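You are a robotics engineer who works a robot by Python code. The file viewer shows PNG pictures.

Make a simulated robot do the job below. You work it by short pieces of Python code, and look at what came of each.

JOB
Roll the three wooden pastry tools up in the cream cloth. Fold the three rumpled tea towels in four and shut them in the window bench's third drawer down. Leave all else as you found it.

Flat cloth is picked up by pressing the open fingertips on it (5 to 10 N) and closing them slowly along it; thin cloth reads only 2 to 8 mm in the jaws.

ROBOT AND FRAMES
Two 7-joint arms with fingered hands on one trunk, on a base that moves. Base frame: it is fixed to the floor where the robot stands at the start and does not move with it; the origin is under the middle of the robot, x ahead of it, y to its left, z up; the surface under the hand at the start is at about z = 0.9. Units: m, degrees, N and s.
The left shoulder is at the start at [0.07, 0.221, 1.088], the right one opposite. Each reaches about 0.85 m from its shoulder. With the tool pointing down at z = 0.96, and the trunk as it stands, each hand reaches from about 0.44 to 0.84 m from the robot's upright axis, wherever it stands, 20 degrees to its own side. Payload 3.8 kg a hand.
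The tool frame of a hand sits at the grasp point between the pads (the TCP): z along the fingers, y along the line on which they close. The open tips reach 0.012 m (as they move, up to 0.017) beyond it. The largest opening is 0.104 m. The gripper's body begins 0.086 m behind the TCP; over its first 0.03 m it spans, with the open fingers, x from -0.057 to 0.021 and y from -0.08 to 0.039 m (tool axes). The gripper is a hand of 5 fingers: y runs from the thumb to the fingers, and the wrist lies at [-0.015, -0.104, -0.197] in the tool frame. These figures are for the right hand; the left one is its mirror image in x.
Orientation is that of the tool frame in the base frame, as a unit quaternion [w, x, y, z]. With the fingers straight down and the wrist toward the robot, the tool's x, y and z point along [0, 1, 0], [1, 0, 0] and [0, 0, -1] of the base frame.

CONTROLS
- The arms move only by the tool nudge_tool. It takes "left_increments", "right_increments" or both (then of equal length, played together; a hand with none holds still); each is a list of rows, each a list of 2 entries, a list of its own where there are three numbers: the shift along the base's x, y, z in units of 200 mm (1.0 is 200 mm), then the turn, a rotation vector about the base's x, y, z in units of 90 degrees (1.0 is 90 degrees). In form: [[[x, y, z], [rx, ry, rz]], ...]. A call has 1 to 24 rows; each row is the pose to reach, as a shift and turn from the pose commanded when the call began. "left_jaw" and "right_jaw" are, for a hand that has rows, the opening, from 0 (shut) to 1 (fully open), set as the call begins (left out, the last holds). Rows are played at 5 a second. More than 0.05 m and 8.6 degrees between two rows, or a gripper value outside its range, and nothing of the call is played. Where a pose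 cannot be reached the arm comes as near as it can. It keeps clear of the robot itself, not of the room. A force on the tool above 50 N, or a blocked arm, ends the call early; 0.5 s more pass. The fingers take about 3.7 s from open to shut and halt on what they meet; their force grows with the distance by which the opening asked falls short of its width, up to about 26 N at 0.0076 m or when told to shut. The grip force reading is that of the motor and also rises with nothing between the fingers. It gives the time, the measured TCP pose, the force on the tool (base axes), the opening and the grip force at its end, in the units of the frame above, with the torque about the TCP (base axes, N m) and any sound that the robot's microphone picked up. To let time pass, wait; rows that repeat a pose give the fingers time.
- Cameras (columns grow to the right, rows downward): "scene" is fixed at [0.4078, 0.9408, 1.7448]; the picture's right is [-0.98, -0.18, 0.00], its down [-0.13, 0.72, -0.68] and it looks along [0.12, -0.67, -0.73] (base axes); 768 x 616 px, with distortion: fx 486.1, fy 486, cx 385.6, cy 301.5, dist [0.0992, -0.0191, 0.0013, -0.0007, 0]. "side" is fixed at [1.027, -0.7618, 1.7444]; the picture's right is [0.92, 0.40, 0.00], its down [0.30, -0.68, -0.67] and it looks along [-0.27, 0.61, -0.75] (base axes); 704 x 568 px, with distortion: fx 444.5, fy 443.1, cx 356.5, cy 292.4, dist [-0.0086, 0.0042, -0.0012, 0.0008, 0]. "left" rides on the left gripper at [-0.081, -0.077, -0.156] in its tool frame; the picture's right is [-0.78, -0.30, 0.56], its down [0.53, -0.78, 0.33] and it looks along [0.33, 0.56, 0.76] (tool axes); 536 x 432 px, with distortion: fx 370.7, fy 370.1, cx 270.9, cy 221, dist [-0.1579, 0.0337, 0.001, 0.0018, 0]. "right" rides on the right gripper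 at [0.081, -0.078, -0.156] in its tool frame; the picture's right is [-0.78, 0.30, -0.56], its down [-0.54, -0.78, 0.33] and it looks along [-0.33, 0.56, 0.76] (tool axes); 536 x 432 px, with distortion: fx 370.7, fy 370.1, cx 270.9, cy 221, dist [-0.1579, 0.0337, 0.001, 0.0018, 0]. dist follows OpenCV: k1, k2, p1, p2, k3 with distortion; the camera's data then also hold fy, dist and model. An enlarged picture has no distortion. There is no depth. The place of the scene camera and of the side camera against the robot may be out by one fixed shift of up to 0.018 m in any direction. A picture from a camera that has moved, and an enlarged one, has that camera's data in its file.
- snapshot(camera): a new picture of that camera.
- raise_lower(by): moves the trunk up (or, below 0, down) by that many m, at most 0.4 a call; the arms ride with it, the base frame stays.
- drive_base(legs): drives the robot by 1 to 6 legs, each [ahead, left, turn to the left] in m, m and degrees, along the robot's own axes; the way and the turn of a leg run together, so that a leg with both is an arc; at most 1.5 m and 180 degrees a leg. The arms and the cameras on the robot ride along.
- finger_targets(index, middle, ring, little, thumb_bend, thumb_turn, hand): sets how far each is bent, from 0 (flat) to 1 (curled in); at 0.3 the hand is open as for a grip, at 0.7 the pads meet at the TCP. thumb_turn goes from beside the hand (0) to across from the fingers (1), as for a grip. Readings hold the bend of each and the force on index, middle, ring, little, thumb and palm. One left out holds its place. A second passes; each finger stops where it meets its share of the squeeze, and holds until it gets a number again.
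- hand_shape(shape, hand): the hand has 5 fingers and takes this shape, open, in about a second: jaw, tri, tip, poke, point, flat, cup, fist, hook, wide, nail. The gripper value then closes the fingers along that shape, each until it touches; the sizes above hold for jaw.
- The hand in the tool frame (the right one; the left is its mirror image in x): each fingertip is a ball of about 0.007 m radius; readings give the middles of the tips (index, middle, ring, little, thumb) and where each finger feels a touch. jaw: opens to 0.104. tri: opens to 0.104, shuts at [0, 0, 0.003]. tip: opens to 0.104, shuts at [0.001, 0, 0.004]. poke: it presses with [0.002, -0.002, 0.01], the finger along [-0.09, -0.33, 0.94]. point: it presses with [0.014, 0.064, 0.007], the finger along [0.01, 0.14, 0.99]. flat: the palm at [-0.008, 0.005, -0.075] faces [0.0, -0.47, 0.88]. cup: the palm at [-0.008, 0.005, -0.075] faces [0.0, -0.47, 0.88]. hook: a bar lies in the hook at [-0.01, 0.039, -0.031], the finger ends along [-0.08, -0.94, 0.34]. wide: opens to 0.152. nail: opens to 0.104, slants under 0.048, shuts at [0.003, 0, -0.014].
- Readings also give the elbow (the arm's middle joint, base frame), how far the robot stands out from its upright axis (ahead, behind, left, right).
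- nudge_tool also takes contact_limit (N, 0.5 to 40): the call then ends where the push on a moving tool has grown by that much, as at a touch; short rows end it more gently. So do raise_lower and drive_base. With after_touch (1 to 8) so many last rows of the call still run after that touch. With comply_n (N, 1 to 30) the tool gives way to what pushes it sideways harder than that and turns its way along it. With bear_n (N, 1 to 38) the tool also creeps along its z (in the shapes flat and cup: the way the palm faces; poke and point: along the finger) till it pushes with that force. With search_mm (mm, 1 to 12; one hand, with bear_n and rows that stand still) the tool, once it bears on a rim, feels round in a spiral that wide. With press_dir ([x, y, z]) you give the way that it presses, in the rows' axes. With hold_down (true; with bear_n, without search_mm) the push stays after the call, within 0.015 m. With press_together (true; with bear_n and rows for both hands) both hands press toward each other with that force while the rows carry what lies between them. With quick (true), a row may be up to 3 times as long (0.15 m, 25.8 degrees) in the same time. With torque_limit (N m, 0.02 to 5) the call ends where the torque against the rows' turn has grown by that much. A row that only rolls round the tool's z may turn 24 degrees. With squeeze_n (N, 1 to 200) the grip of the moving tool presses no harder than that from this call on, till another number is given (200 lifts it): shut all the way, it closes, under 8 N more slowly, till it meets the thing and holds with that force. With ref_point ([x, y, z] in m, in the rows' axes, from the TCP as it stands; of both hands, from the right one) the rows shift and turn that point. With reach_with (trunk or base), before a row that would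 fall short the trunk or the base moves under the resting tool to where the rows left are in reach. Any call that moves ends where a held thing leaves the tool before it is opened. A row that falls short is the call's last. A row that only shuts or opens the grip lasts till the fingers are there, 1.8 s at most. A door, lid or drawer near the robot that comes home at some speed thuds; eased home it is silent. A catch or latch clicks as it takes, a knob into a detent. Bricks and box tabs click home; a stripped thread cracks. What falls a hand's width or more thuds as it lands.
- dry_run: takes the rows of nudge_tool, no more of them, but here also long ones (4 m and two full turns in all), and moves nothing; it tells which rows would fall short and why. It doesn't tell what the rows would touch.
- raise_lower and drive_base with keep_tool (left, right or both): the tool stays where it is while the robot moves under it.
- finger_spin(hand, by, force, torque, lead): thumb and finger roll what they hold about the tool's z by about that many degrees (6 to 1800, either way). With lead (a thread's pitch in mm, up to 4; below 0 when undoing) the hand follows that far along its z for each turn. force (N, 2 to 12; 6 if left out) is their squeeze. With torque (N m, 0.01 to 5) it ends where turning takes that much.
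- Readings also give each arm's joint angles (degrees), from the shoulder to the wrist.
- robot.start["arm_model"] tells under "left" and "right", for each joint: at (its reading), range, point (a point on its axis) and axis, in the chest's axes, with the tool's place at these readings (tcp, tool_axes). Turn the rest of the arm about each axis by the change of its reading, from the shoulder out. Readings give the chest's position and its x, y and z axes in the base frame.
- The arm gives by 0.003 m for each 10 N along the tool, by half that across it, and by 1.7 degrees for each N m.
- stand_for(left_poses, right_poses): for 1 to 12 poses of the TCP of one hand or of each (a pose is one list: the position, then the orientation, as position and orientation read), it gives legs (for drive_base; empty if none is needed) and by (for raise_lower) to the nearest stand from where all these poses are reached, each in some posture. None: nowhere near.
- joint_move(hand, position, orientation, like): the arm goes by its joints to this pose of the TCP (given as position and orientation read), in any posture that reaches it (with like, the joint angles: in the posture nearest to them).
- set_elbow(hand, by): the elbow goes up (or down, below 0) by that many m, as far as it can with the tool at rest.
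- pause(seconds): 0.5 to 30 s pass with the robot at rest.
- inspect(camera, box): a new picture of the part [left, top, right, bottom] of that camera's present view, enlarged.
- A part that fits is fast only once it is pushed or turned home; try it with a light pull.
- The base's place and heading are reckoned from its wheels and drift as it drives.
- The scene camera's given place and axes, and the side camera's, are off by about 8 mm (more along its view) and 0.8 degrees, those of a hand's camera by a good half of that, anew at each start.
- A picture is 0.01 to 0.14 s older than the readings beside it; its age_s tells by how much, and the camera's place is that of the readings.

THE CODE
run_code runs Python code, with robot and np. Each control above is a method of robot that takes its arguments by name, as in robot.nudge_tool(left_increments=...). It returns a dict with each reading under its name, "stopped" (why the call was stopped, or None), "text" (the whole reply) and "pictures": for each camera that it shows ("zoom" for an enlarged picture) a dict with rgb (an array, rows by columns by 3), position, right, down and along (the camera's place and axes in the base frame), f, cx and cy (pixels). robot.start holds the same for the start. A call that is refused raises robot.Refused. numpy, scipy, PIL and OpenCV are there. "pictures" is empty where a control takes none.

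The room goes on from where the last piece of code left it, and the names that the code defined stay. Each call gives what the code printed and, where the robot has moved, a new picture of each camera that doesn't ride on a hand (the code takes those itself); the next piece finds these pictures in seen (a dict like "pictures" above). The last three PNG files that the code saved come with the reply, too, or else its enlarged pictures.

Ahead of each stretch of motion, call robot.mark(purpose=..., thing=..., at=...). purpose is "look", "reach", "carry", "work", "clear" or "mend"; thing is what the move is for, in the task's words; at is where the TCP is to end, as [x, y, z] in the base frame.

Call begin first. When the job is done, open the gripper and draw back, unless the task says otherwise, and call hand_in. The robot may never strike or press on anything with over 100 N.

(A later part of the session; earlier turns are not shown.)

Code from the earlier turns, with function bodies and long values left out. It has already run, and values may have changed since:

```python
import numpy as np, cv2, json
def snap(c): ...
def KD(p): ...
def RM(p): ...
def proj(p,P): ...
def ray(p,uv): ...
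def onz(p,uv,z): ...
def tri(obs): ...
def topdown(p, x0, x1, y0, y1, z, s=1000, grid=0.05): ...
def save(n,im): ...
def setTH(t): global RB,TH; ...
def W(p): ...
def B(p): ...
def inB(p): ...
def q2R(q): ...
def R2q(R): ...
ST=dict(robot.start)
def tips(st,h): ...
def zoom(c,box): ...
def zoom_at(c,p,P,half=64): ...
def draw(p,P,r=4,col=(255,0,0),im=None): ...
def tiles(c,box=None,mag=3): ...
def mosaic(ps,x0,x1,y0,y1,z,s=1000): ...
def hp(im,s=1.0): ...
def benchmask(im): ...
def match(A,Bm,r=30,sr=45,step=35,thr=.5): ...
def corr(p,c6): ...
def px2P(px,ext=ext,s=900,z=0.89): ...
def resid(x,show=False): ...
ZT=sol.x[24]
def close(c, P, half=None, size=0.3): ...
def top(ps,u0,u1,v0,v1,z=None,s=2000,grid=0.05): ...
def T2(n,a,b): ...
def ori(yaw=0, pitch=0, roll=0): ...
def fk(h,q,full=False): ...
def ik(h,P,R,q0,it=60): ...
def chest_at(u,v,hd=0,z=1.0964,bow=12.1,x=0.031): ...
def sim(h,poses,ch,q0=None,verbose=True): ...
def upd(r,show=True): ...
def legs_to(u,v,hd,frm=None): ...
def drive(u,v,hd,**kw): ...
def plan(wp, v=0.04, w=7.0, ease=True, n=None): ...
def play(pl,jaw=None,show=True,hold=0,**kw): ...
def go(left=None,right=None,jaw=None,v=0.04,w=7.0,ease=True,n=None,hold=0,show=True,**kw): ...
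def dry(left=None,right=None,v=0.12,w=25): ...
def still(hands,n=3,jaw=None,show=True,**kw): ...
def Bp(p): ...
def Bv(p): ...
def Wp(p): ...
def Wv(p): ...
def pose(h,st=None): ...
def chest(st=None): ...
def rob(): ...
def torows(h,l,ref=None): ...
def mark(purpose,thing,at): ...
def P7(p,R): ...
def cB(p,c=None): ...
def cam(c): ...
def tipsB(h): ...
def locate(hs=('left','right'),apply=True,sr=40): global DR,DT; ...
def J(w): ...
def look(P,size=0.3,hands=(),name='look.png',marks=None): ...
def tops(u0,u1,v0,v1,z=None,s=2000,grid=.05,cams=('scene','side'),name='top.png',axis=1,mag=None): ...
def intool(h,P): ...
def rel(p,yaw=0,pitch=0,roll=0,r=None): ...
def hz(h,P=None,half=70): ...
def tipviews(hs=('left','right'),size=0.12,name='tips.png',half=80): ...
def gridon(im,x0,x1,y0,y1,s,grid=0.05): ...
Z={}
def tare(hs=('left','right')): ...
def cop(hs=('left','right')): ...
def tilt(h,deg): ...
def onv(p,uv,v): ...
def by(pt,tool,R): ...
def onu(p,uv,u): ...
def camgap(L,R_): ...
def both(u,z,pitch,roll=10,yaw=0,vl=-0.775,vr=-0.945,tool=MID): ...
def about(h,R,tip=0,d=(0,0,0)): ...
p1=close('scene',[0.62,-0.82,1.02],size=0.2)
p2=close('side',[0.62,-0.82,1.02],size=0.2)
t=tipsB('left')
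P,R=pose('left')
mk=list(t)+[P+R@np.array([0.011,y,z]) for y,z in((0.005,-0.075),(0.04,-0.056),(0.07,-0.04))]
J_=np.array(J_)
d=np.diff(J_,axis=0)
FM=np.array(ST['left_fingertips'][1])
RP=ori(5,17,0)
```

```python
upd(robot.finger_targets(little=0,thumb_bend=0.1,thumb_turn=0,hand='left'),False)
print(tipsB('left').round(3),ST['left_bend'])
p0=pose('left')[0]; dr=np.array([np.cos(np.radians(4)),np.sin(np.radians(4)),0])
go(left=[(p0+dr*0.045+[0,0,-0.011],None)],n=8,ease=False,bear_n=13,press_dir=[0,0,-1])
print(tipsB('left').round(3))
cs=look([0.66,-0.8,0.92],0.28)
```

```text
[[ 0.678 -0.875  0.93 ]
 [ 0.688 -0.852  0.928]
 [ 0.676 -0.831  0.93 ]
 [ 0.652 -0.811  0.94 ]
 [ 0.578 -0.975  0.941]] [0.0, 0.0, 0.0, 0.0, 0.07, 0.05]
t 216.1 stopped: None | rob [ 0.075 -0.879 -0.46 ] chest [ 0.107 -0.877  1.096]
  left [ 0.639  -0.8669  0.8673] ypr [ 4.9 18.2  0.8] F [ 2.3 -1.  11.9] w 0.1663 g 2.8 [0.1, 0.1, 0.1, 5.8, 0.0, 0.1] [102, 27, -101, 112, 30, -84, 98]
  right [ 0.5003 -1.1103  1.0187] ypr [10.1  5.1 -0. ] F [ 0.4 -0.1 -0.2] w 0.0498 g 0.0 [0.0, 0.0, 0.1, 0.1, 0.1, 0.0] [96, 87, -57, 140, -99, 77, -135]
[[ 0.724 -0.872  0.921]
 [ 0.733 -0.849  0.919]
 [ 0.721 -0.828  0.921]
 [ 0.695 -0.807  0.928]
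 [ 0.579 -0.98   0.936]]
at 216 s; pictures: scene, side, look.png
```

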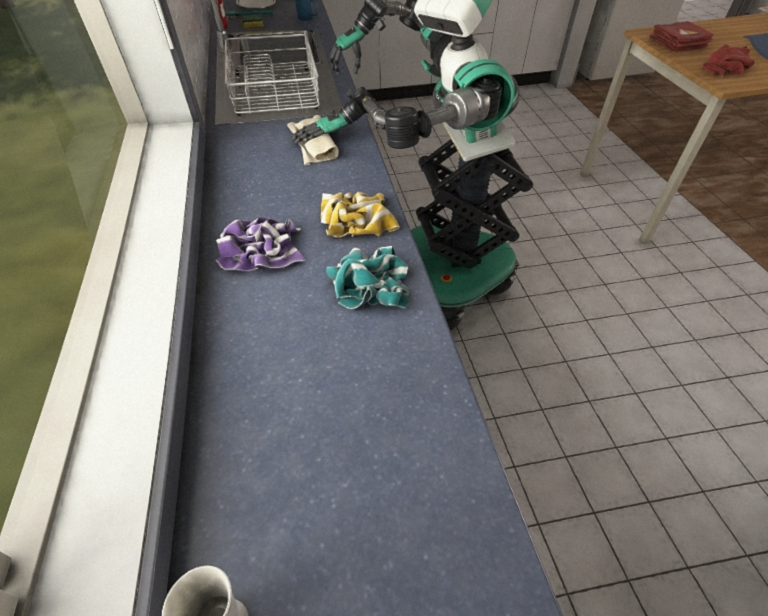

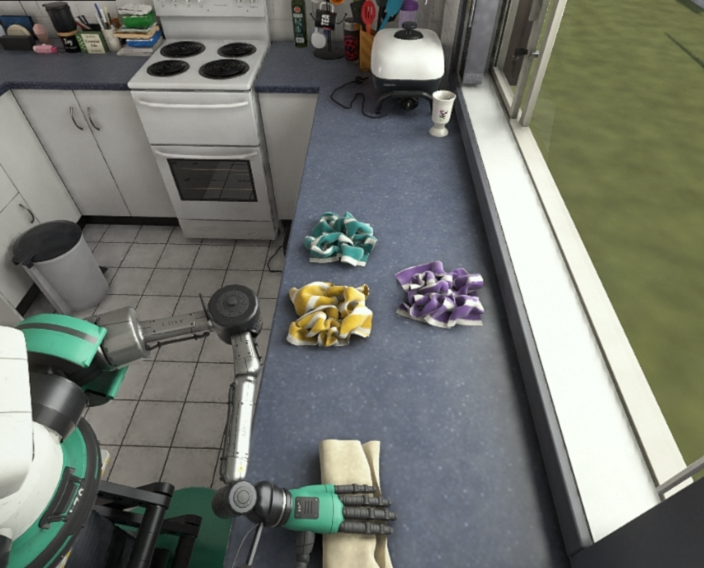

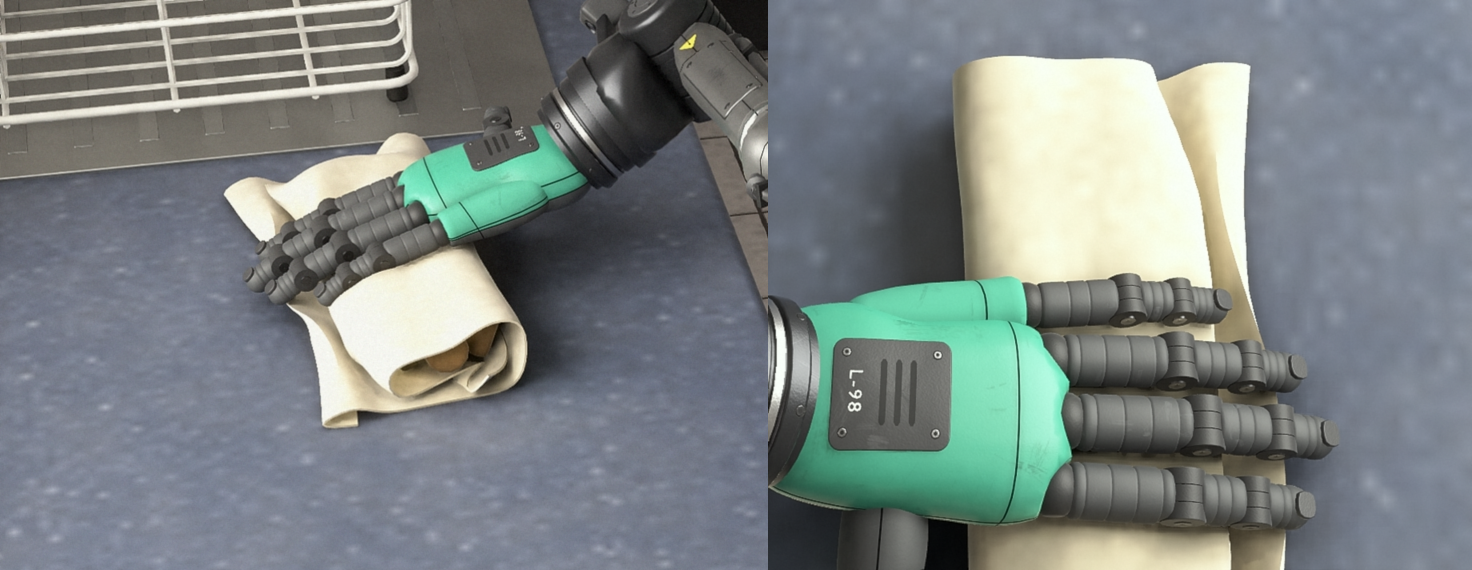

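```python
p1=close('scene',[0.65,-0.73,0.925],size=0.13)
mk=[(u,-0.72,ZT) for u in np.arange(0.58,0.741,0.02)]
save('a.png',draw(p1,mk,im=p1['rgb'].copy(),r=2))
save('b.png',np.hstack([cv2.resize(cam(h)['rgb'],None,fx=1.35,fy=1.35,interpolation=cv2.INTER_CUBIC) for h in('left','right')]))
print(ST['left_touch'],ST['left_finger forces'],ST['left_bend']); print(Bv(ST['left_ft_force'])-Z['left'][0],Bv(ST['left_moment'])-Z['left'][1])
```

```text
[None, None, None, [0.0525, 0.058, -0.0492], None] [0.1, 0.1, 0.1, 5.8, 0.0, 0.1] [0.0, 0.0, 0.0, 0.0, 0.03, 0.04]
[ 1.79295347 -0.90847007 11.7       ] [ 0.5932379 -0.2403514 -0.07     ]
at 218 s; pictures: a.png, b.png
```

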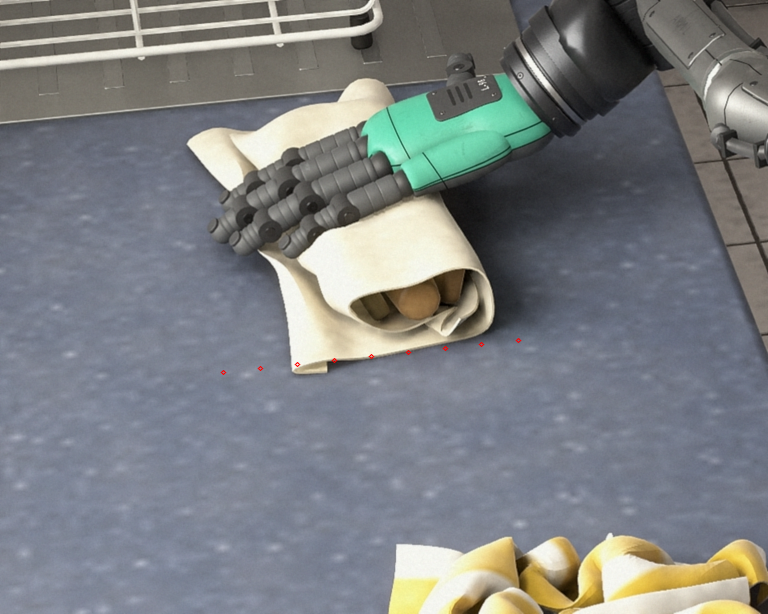

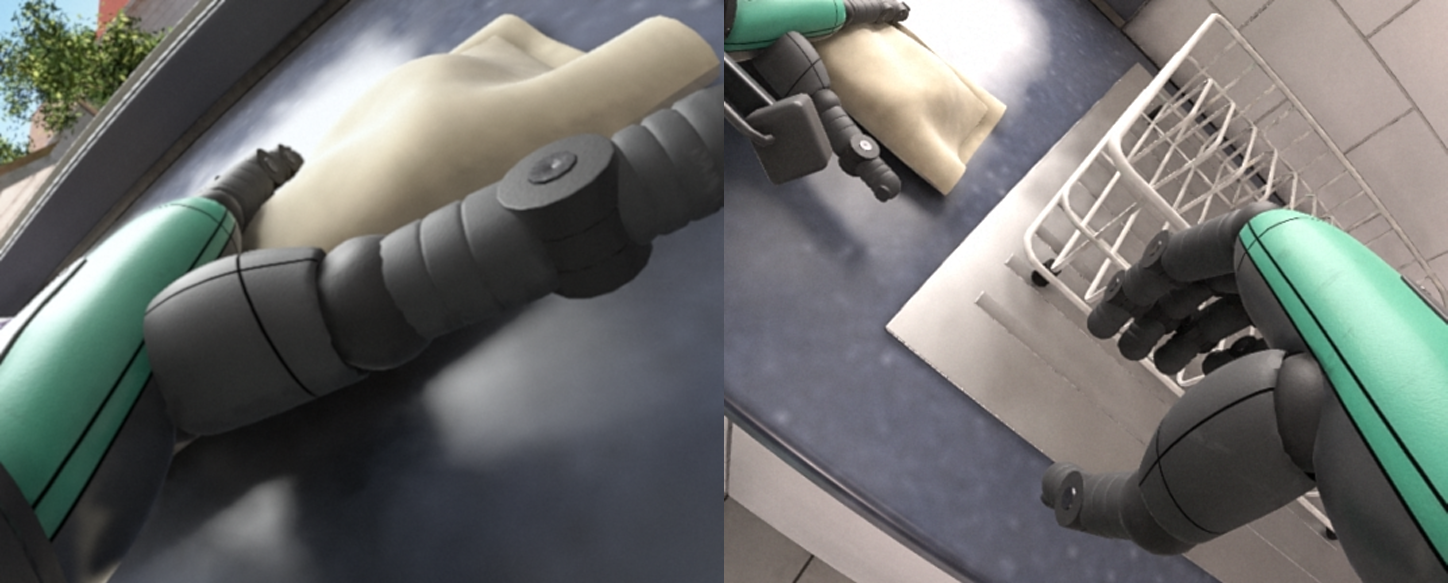

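```python
p0,R0_=pose('left'); c=np.array([0.67,-0.85,0.94]); tc=R0_.T@(c-p0)
go(left=[by(c+dr*0.04+[0,0,-0.009],tc,ori(4,23,0))],n=8,ease=False,bear_n=15,press_dir=[0,0,-1])
print(tipsB('left').round(3)); print(ST['left_touch'],ST['left_finger forces'],ST['left_bend']); print(Bv(ST['left_ft_force'])-Z['left'][0],Bv(ST['left_moment'])-Z['left'][1])
p1=close('scene',[0.65,-0.73,0.925],size=0.13)
save('a.png',np.hstack([draw(p1,mk,im=p1['rgb'].copy(),r=2)[:570],close('side',[0.66,-0.8,0.92],size=0.28)['rgb'][:570]]))
save('b.png',close('right',[0.68,-0.93,0.92],size=0.2)['rgb'])
```

```text
t 220.4 stopped: None | rob [ 0.075 -0.879 -0.46 ] chest [ 0.105 -0.877  1.096]
  left [ 0.6823 -0.8649  0.8645] ypr [ 4.  22.5 -0.1] F [-2.5  1.3 20.2] w 0.1661 g 0.2 [0.0, 0.0, 0.1, 0.0, 0.0, 0.5] [100, 26, -101, 105, 24, -78, 96]
  right [ 0.4988 -1.1101  1.0195] ypr [10.1  5.1 -0. ] F [ 0.2  0.  -0.1] w 0.0498 g 0.1 [0.0, 0.1, 0.0, 0.0, 0.0, 0.1] [96, 87, -57, 140, -99, 77, -135]
[[ 0.763 -0.871  0.925]
 [ 0.772 -0.847  0.923]
 [ 0.76  -0.827  0.924]
 [ 0.735 -0.806  0.928]
 [ 0.615 -0.977  0.93 ]]
[None, None, None, [0.0525, 0.058, -0.0492], None] [0.0, 0.0, 0.1, 0.0, 0.0, 0.5] [0.0, 0.0, 0.0, 0.0, 0.03, 0.04]
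[-3.00530031  1.37774093 20.        ] [0.66753372 0.25631764 0.11      ]
at 221 s; pictures: scene, side, a.png, b.png
```

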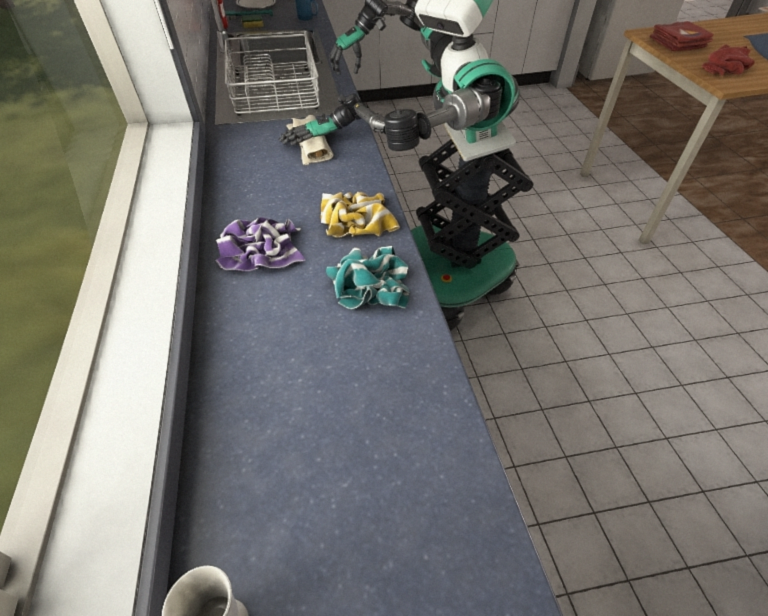

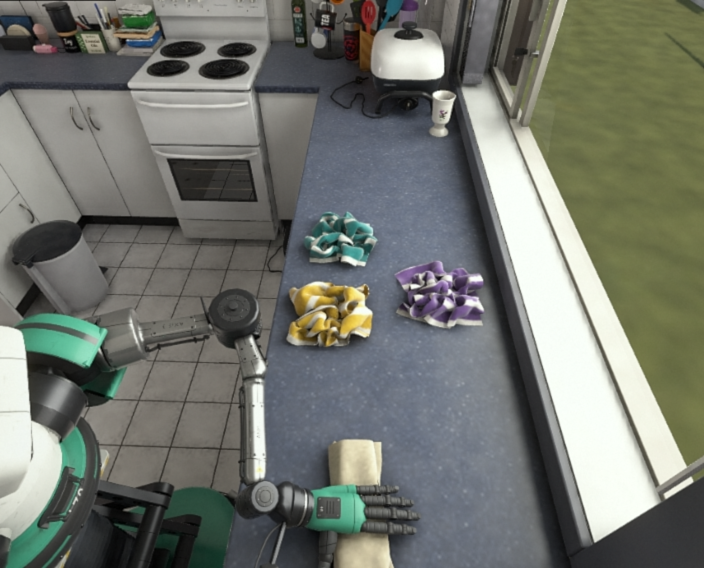

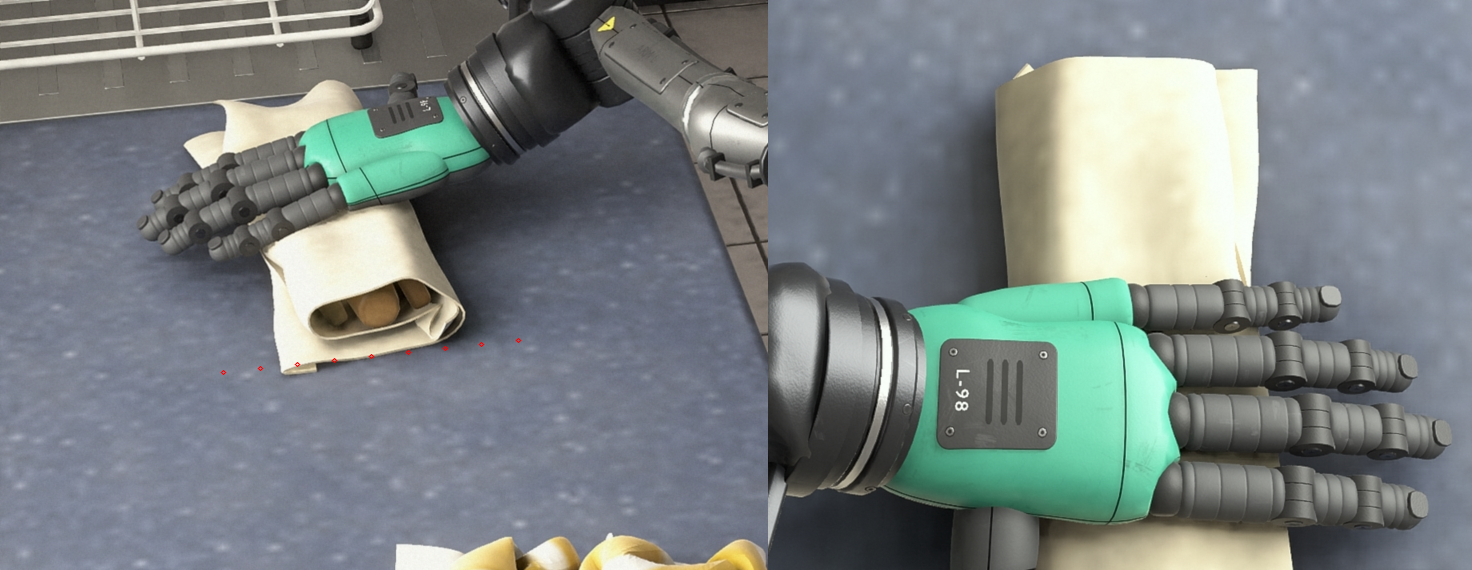

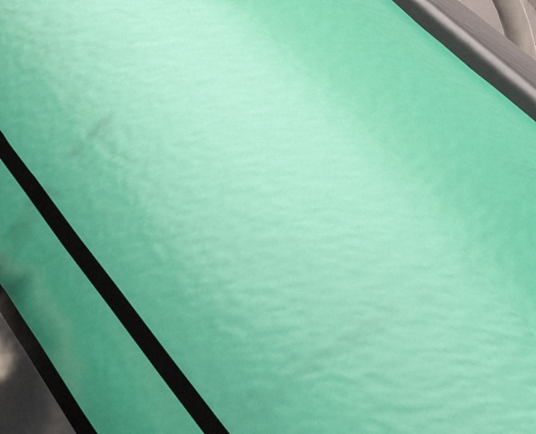

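```python
p=cam('right'); print(proj(p,[[0.68,-0.95,0.92]]))
z_=zoom('right',[20,0,260,193]); save('b.png',z_['rgb'])
save('a.png',close('scene',[0.68,-0.97,0.925],size=0.13)['rgb'])
o=tops(0.56,0.8,-1.04,-0.68,z=0.92,s=2000,grid=.02,cams=('side','right'),axis=0)
```

```text
[[163.06801145  70.36304025]]
at 226 s; pictures: b.png, a.png, top.png
```

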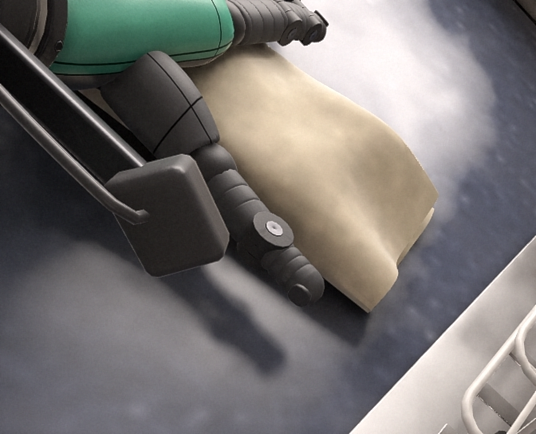

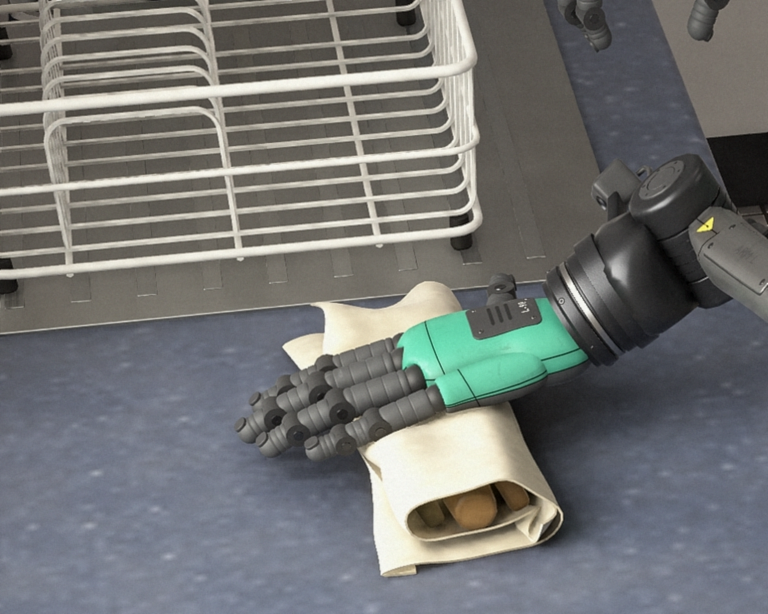

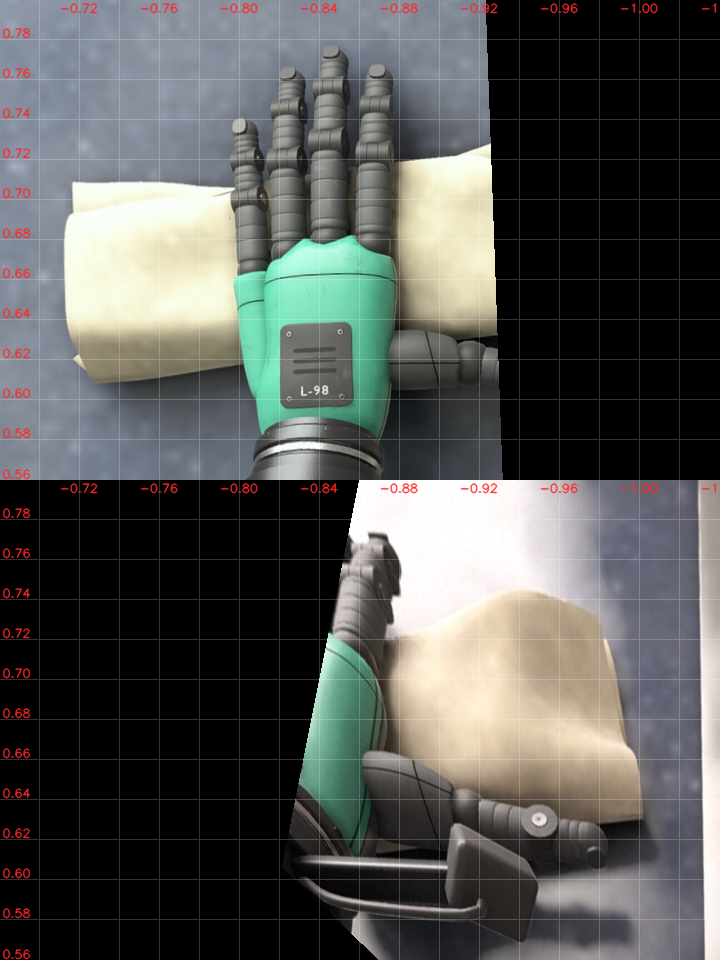

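```python
FM=np.array(ST['left_fingertips'][1])
p0=pose('left')[0]
go(left=[(p0+[-0.003,0,0.022],None),by([0.725,-0.852,0.962],FM,ori(5,17,0))],v=0.03)
p1=close('scene',[0.65,-0.73,0.925],size=0.13)
save('a.png',draw(p1,mk,im=p1['rgb'].copy(),r=2))
o=tops(0.56,0.8,-1.04,-0.68,z=0.92,s=2000,grid=.02,cams=('side','right'),axis=0)
```

```text
t 229.5 stopped: stopped in row 3 (left hand): the held thing left the tool; the commanded pose is now the measured one | rob [ 0.074 -0.879 -0.46 ] chest [ 0.106 -0.877  1.096]
  left [ 0.6676 -0.8658  0.8893] ypr [ 4.3 20.8 -0.6] F [ 0.4 -0.5 -0.1] w 0.1661 g 0.1 [0.0, 0.0, 0.0, 0.0, 0.1, 0.0] [103, 28, -99, 108, 29, -81, 95]
  right [ 0.5002 -1.1102  1.0192] ypr [10.   5.1  0. ] F [-0.4 -0.2  0. ] w 0.0498 g 0.0 [0.0, 0.1, 0.0, 0.1, 0.0, 0.0] [96, 87, -57, 140, -99, 77, -135]
at 230 s; pictures: scene, side, a.png, top.png
```

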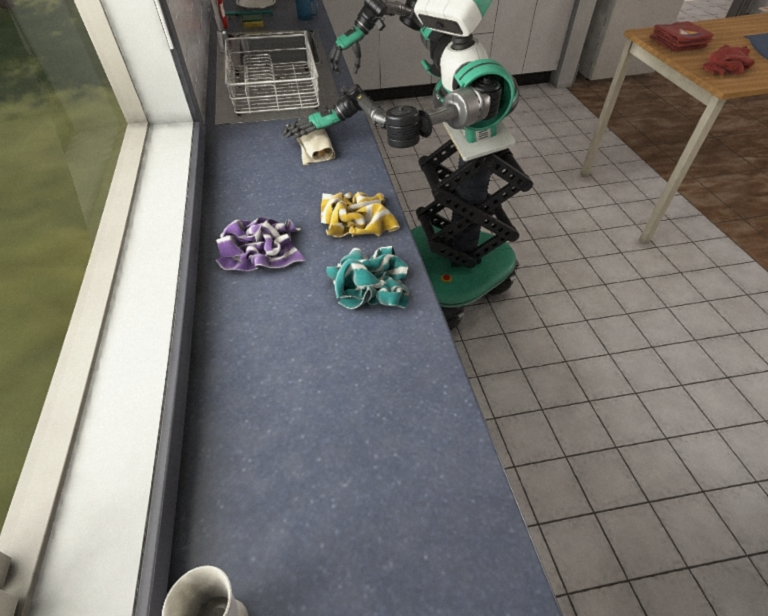

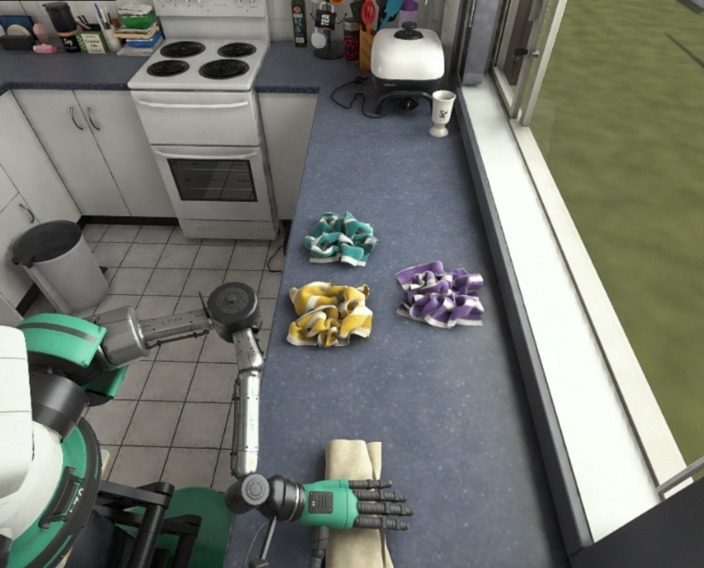

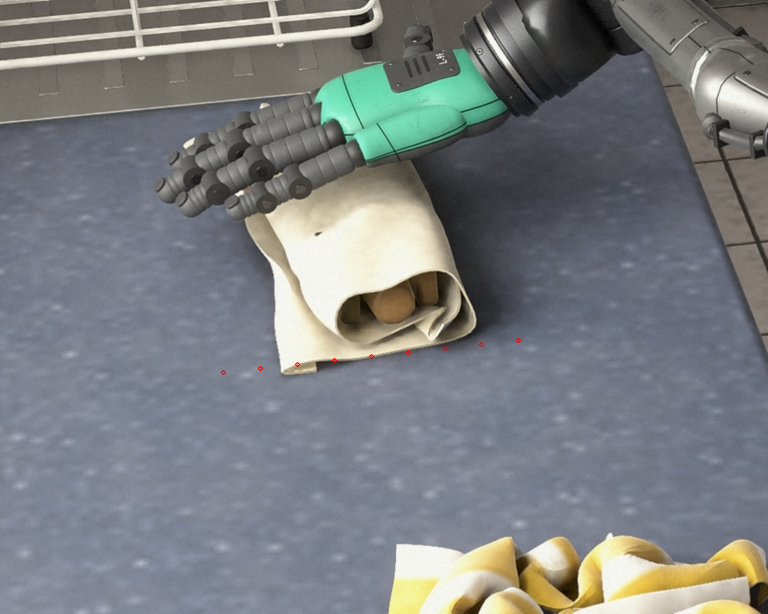

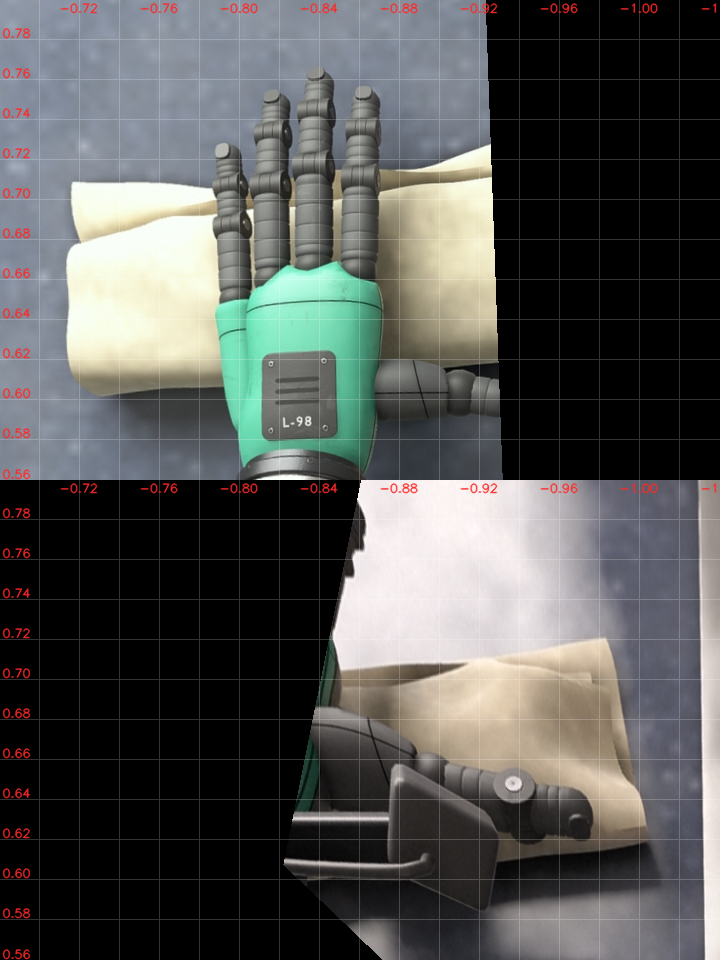

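```python
FM=np.array(ST['left_fingertips'][1]); RP=ori(4,17,0)
go(left=[by([0.735,-0.848,0.962],FM,ori(4,18,0)),by([0.714,-0.848,0.95],FM,RP)],show=False)
tare(['left'])
go(left=[by([0.714,-0.848,0.925],FM,RP)],n=5,ease=False,contact_limit=5)
print(tipsB('left').round(3))
p0=pose('left')[0]
go(left=[(p0+[0,0,-0.002],None),(p0+dr*0.045+[0,0,-0.012],None)],n=10,ease=False,bear_n=13,press_dir=[0,0,-1])
print(tipsB('left').round(3));print(Bv(ST['left_ft_force'])-Z['left'][0],Bv(ST['left_moment'])-Z['left'][1])
p1=close('scene',[0.67,-0.73,0.925],size=0.13)
save('a.png',np.hstack([draw(p1,mk,im=p1['rgb'].copy(),r=2)[:570],close('side',[0.68,-0.8,0.92],size=0.28)['rgb'][:570]]))
```

```text
t 232.4 stopped: None | rob [ 0.075 -0.879 -0.46 ] chest [ 0.107 -0.877  1.097]
  left [ 0.6187 -0.8656  0.8766] ypr [ 4.1 17.3 -0.1] F [ 0.7 -0.3  2.1] w 0.1663 g 0.2 [0.0, 0.1, 0.0, 0.0, 0.0, 0.0] [101, 29, -99, 116, 31, -86, 97]
  right [ 0.5009 -1.1101  1.0193] ypr [10.   5.1  0. ] F [0.3 0.1 0.4] w 0.0498 g 0.1 [0.0, 0.1, 0.0, 0.0, 0.1, 0.0] [96, 87, -58, 140, -99, 77, -135]
[[ 0.705 -0.871  0.929]
 [ 0.714 -0.848  0.927]
 [ 0.702 -0.827  0.928]
 [ 0.679 -0.805  0.94 ]
 [ 0.558 -0.977  0.948]]
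t 235.0 stopped: None | rob [ 0.075 -0.879 -0.46 ] chest [ 0.106 -0.877  1.097]
  left [ 0.6618 -0.8631  0.8646] ypr [ 4.  17.4  0. ] F [-2.8  0.7 11.1] w 0.1663 g 0.1 [0.0, 0.0, 0.0, 0.1, 0.0, 0.1] [99, 28, -98, 107, 30, -80, 94]
  right [ 0.4997 -1.1099  1.0198] ypr [10.1  5.1 -0. ] F [0.1 0.1 0.4] w 0.0498 g 0.0 [0.0, 0.1, 0.0, 0.1, 0.0, 0.0] [96, 87, -58, 140, -99, 77, -135]
[[ 0.748 -0.868  0.918]
 [ 0.757 -0.845  0.915]
 [ 0.746 -0.824  0.916]
 [ 0.719 -0.804  0.923]
 [ 0.601 -0.975  0.936]]
[-3.30010848  1.1701641  10.8       ] [ 0.1630543  -0.29902056  0.03      ]
at 235 s; pictures: scene, side, a.png
```

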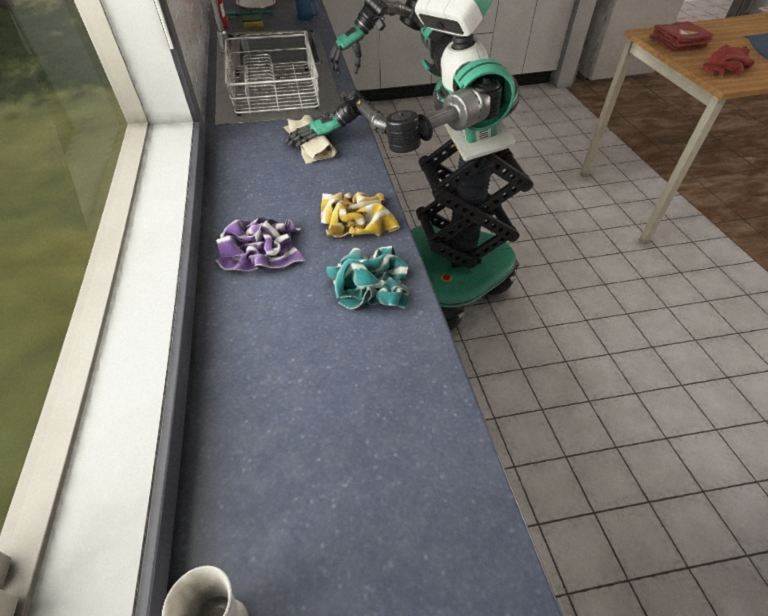

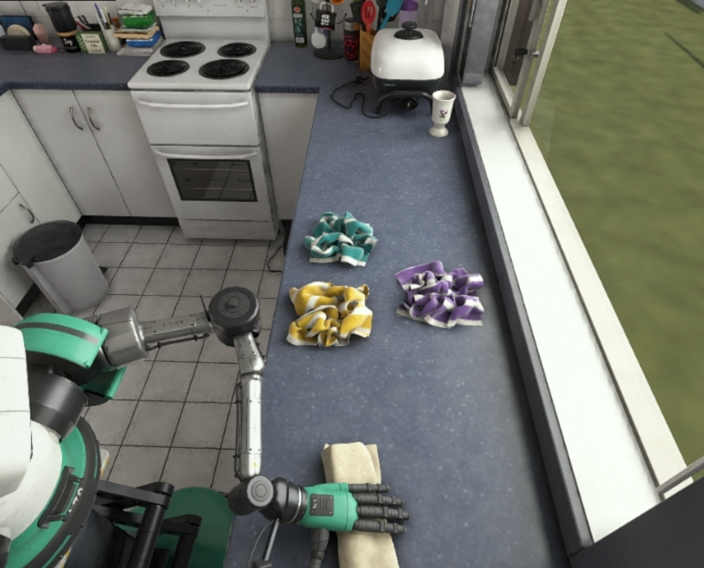

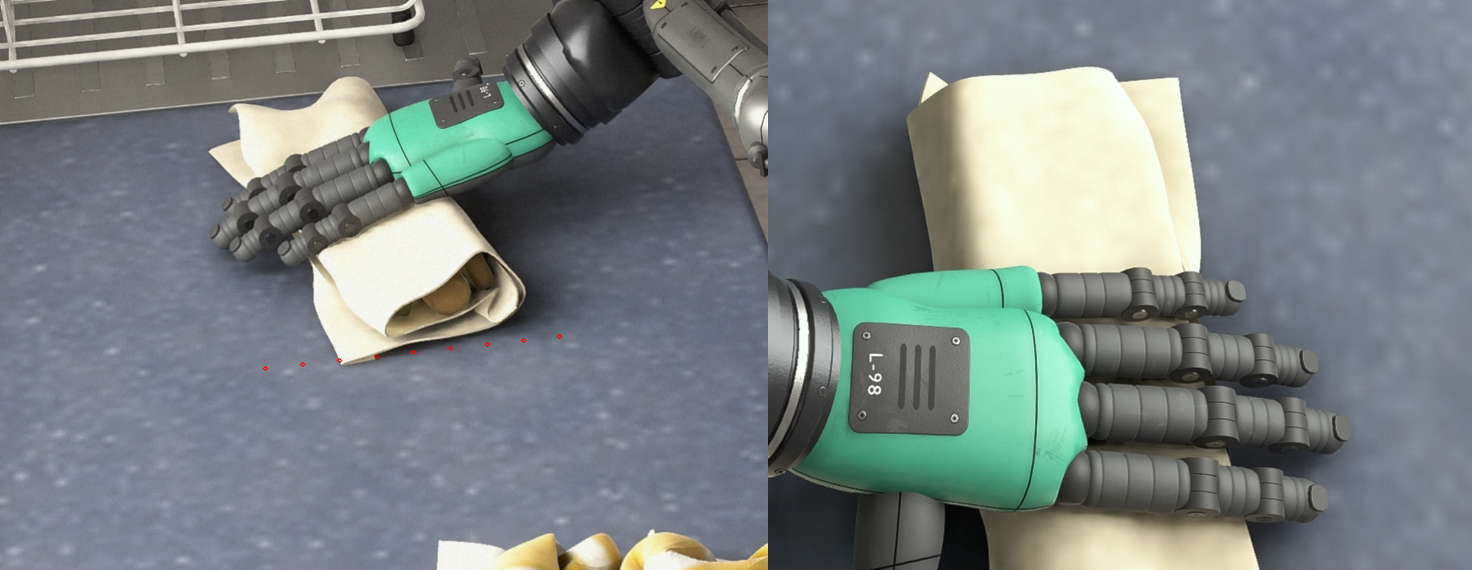

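```python
p0,R0_=pose('left'); c=np.array([0.685,-0.85,0.94]); tc=R0_.T@(c-p0)
go(left=[by(c+[0.004,0,-0.003],tc,ori(3,20,0)),by(c+[0.04,0,-0.004],tc,ori(-2,24,0))],n=10,ease=False,bear_n=24,press_dir=[0,0,-1])
print(tipsB('left').round(3));print(Bv(ST['left_ft_force'])-Z['left'][0],Bv(ST['left_moment'])-Z['left'][1])
p1=close('scene',[0.67,-0.73,0.925],size=0.13)
save('a.png',np.hstack([draw(p1,mk,im=p1['rgb'].copy(),r=2)[:570],close('side',[0.68,-0.8,0.92],size=0.28)['rgb'][:570]]))
```

```text
t 237.5 stopped: None | rob [ 0.075 -0.879 -0.46 ] chest [ 0.104 -0.877  1.097]
  left [ 0.7095 -0.8622  0.8635] ypr [-2.1 23.9  0.1] F [-2.  -0.3 25.7] w 0.1661 g 1.0 [0.0, 0.0, 0.1, 0.1, 0.0, 1.3] [98, 29, -100, 101, 22, -68, 90]
  right [ 0.4982 -1.1103  1.0206] ypr [10.1  5.1 -0. ] F [ 0.4 -0.3 -0.3] w 0.0498 g 0.0 [0.1, 0.0, 0.0, 0.0, 0.0, 0.1] [96, 87, -58, 140, -99, 77, -135]
[[ 0.788 -0.877  0.925]
 [ 0.799 -0.855  0.924]
 [ 0.79  -0.832  0.925]
 [ 0.766 -0.81   0.928]
 [ 0.629 -0.966  0.926]]
[-2.49086309  0.21354406 25.4       ] [0.6828738 0.3790559 0.05     ]
at 238 s; pictures: scene, side, a.png
```

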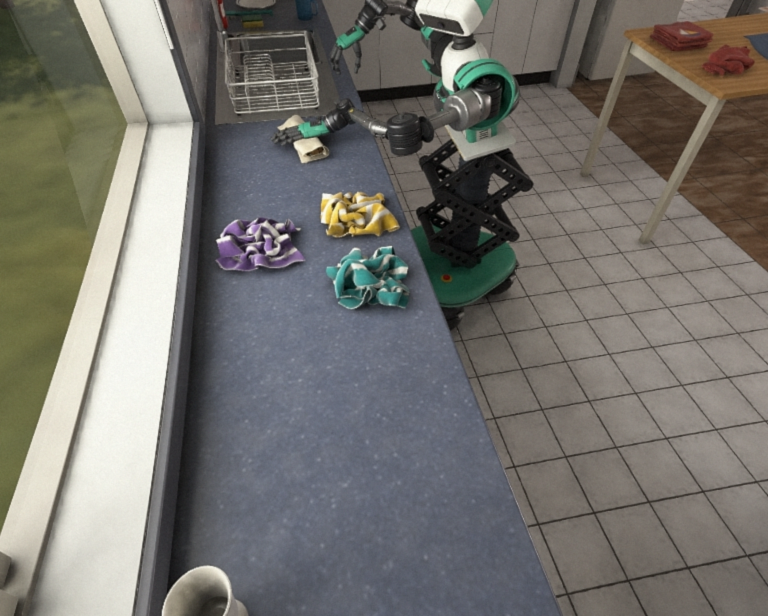

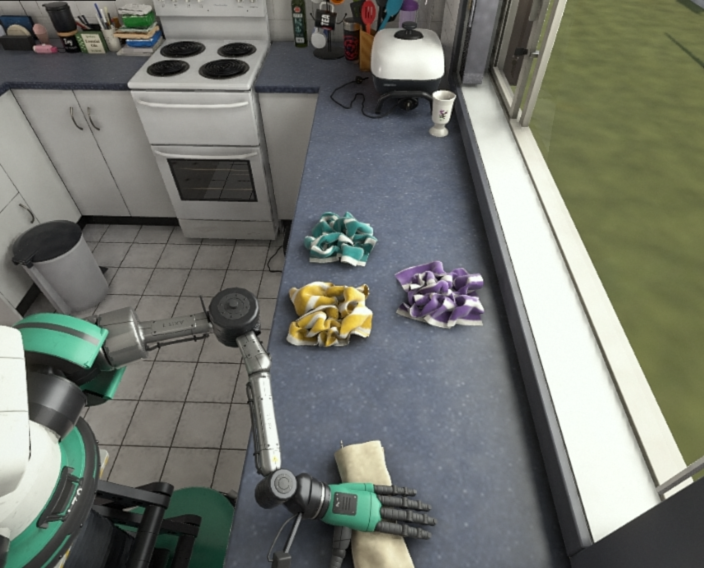

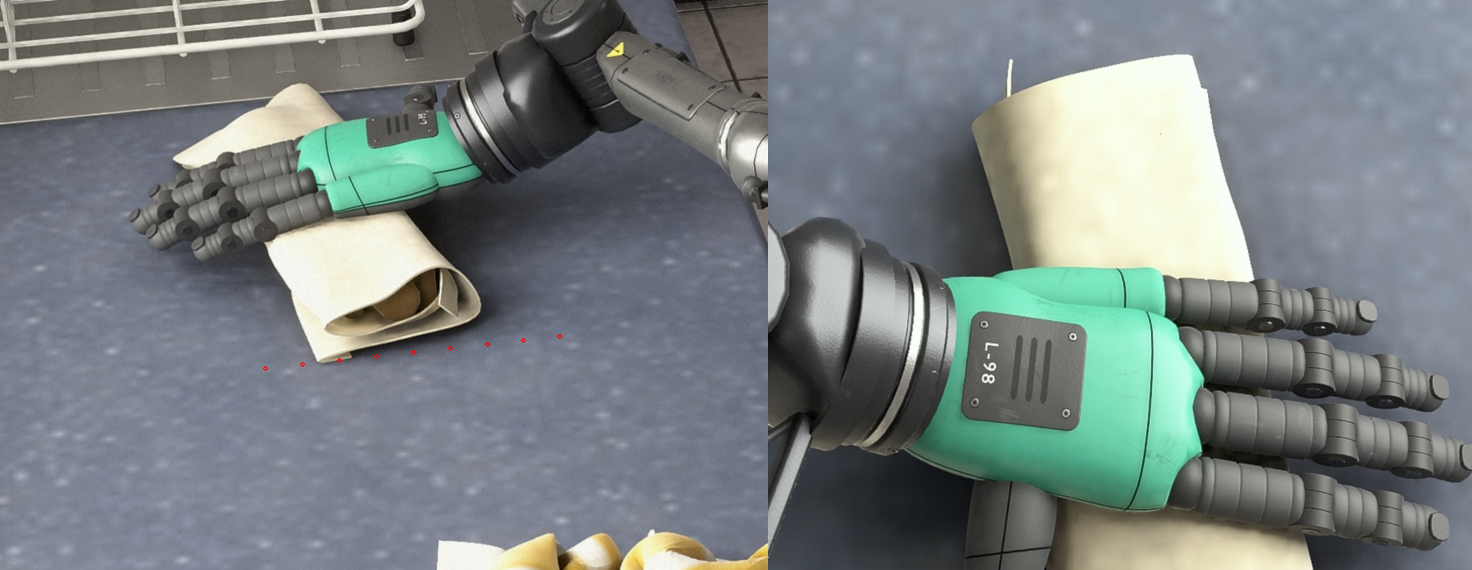

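```python
p0,R0_=pose('left'); c=np.array([0.695,-0.835,0.938]); tc=R0_.T@(c-p0)
go(left=[by(c+[0.006,0,-0.003],tc,ori(-1,25,-7)),by(c+[0.04,0.002,-0.004],tc,ori(0,25,-9))],n=10,ease=False,bear_n=24,press_dir=[0,0,-1])
print(tipsB('left').round(3));print(Bv(ST['left_ft_force'])-Z['left'][0],Bv(ST['left_moment'])-Z['left'][1])
p1=close('scene',[0.69,-0.73,0.925],size=0.13)
save('a.png',np.hstack([draw(p1,mk,im=p1['rgb'].copy(),r=2)[:570],close('side',[0.70,-0.8,0.92],size=0.28)['rgb'][:570]]))
```

```text
t 242.2 stopped: stopped in row 5 (left hand): the held thing left the tool; the commanded pose is now the measured one | rob [ 0.075 -0.879 -0.46 ] chest [ 0.108 -0.877  1.096]
  left [ 0.7131 -0.8665  0.8658] ypr [-1.5 23.6 -1.9] F [ 0.5 -0.9  4.8] w 0.1661 g 0.7 [0.1, 0.0, 0.0, 0.0, 0.1, 1.9] [97, 29, -98, 101, 22, -68, 91]
  right [ 0.5011 -1.1102  1.0202] ypr [10.1  5.1 -0. ] F [ 0.4 -0.1  0.2] w 0.0498 g 0.0 [0.1, 0.0, 0.0, 0.0, 0.1, 0.0] [96, 87, -57, 140, -99, 77, -135]
[[ 0.792 -0.879  0.928]
 [ 0.803 -0.856  0.926]
 [ 0.794 -0.834  0.926]
 [ 0.77  -0.811  0.928]
 [ 0.634 -0.969  0.933]]
[ 0.04212386 -0.44522531  4.5       ] [0.2271234  0.11582296 0.        ]
at 243 s; pictures: scene, side, a.png
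```

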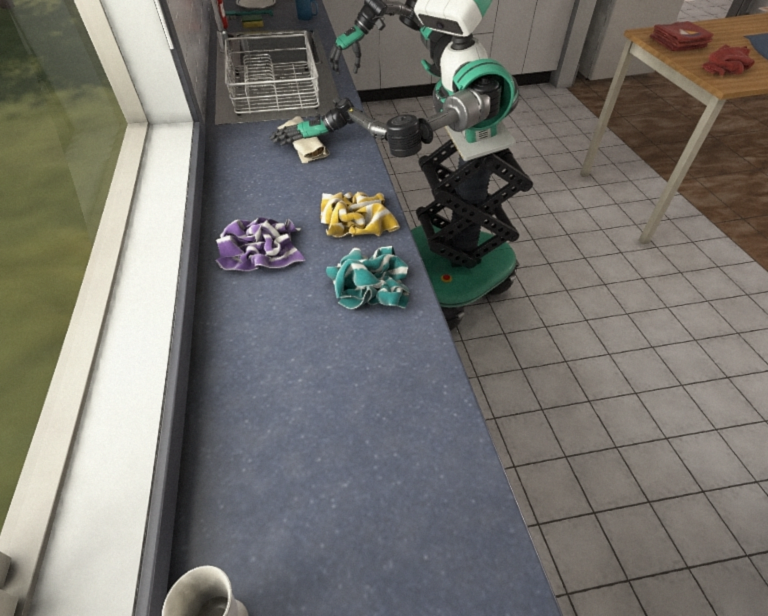

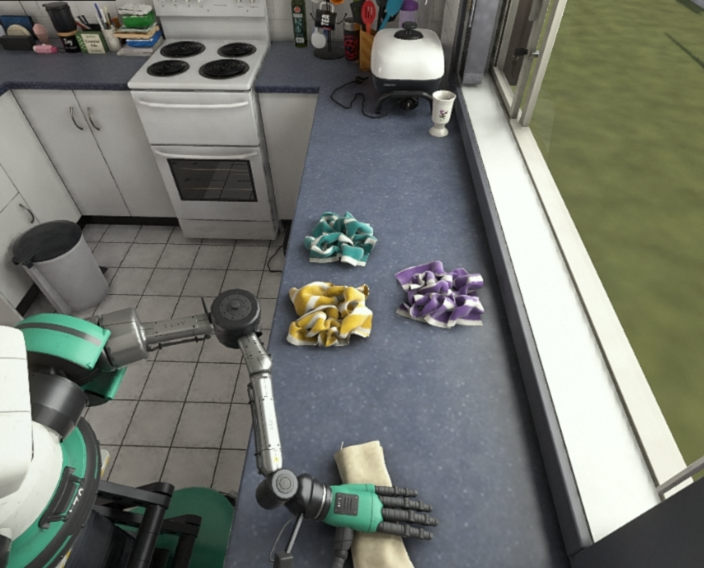

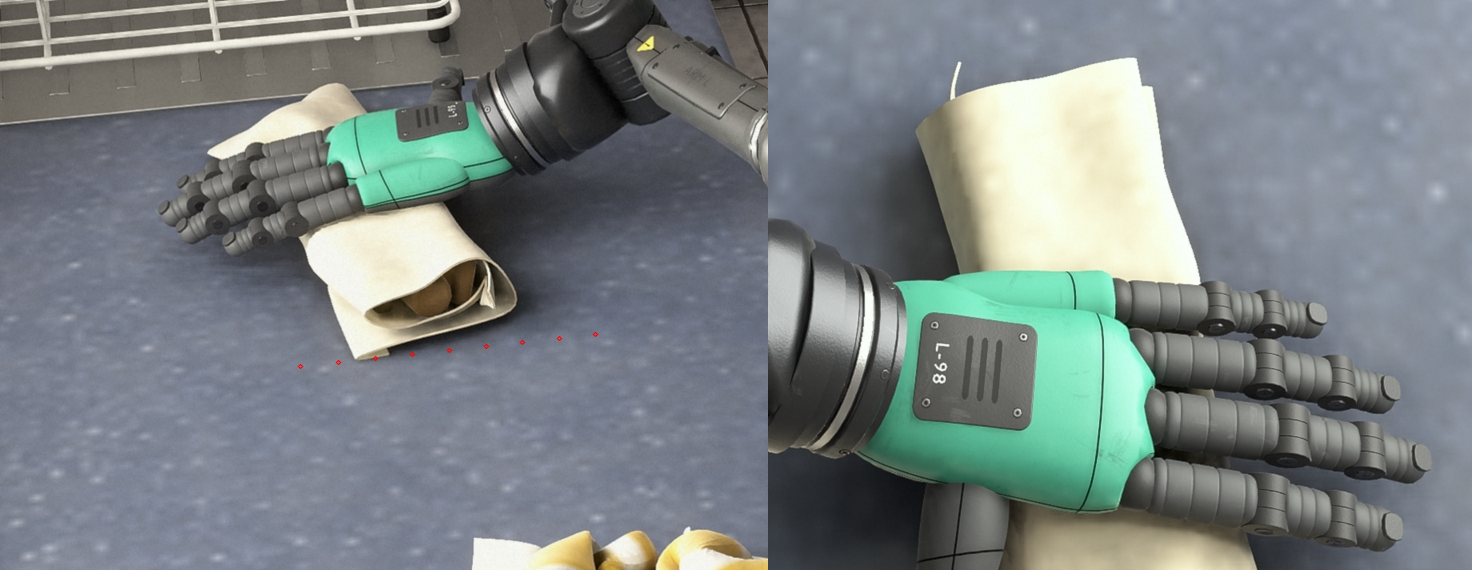

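```python
go(left=[by(c+[0.008,0,-0.003],tc,ori(-1,25,-7)),by(c+[0.04,0.002,-0.004],tc,ori(0,25,-9))],n=10,ease=False,bear_n=24,press_dir=[0,0,-1])
print(tipsB('left').round(3));print(Bv(ST['left_ft_force'])-Z['left'][0],Bv(ST['left_moment'])-Z['left'][1])
p1=close('scene',[0.69,-0.73,0.925],size=0.13)
save('a.png',np.hstack([draw(p1,mk,im=p1['rgb'].copy(),r=2)[:570],close('side',[0.70,-0.8,0.92],size=0.28)['rgb'][:570]]))
```

```text
t 243.6 stopped: stopped in row 3 (left hand): the held thing left the tool; the commanded pose is now the measured one | rob [ 0.075 -0.879 -0.46 ] chest [ 0.108 -0.877  1.096]
  left [ 0.7151 -0.8672  0.8663] ypr [-1.4 23.7 -2.4] F [ 0.1 -0.5  4.5] w 0.1661 g 0.8 [0.1, 0.0, 0.0, 0.0, 0.0, 1.9] [97, 28, -98, 100, 21, -68, 91]
  right [ 0.5014 -1.11    1.0197] ypr [10.1  5.1 -0. ] F [0.  0.3 0.2] w 0.0498 g 0.1 [0.0, 0.0, 0.0, 0.1, 0.1, 0.1] [96, 87, -57, 140, -99, 77, -135]
[[ 0.794 -0.879  0.928]
 [ 0.805 -0.856  0.926]
 [ 0.796 -0.833  0.926]
 [ 0.772 -0.811  0.928]
 [ 0.636 -0.97   0.934]]
[-0.31587011  0.01503583  4.2       ] [ 0.17748751  0.07069782 -0.01      ]
at 244 s; pictures: scene, side, a.png
```

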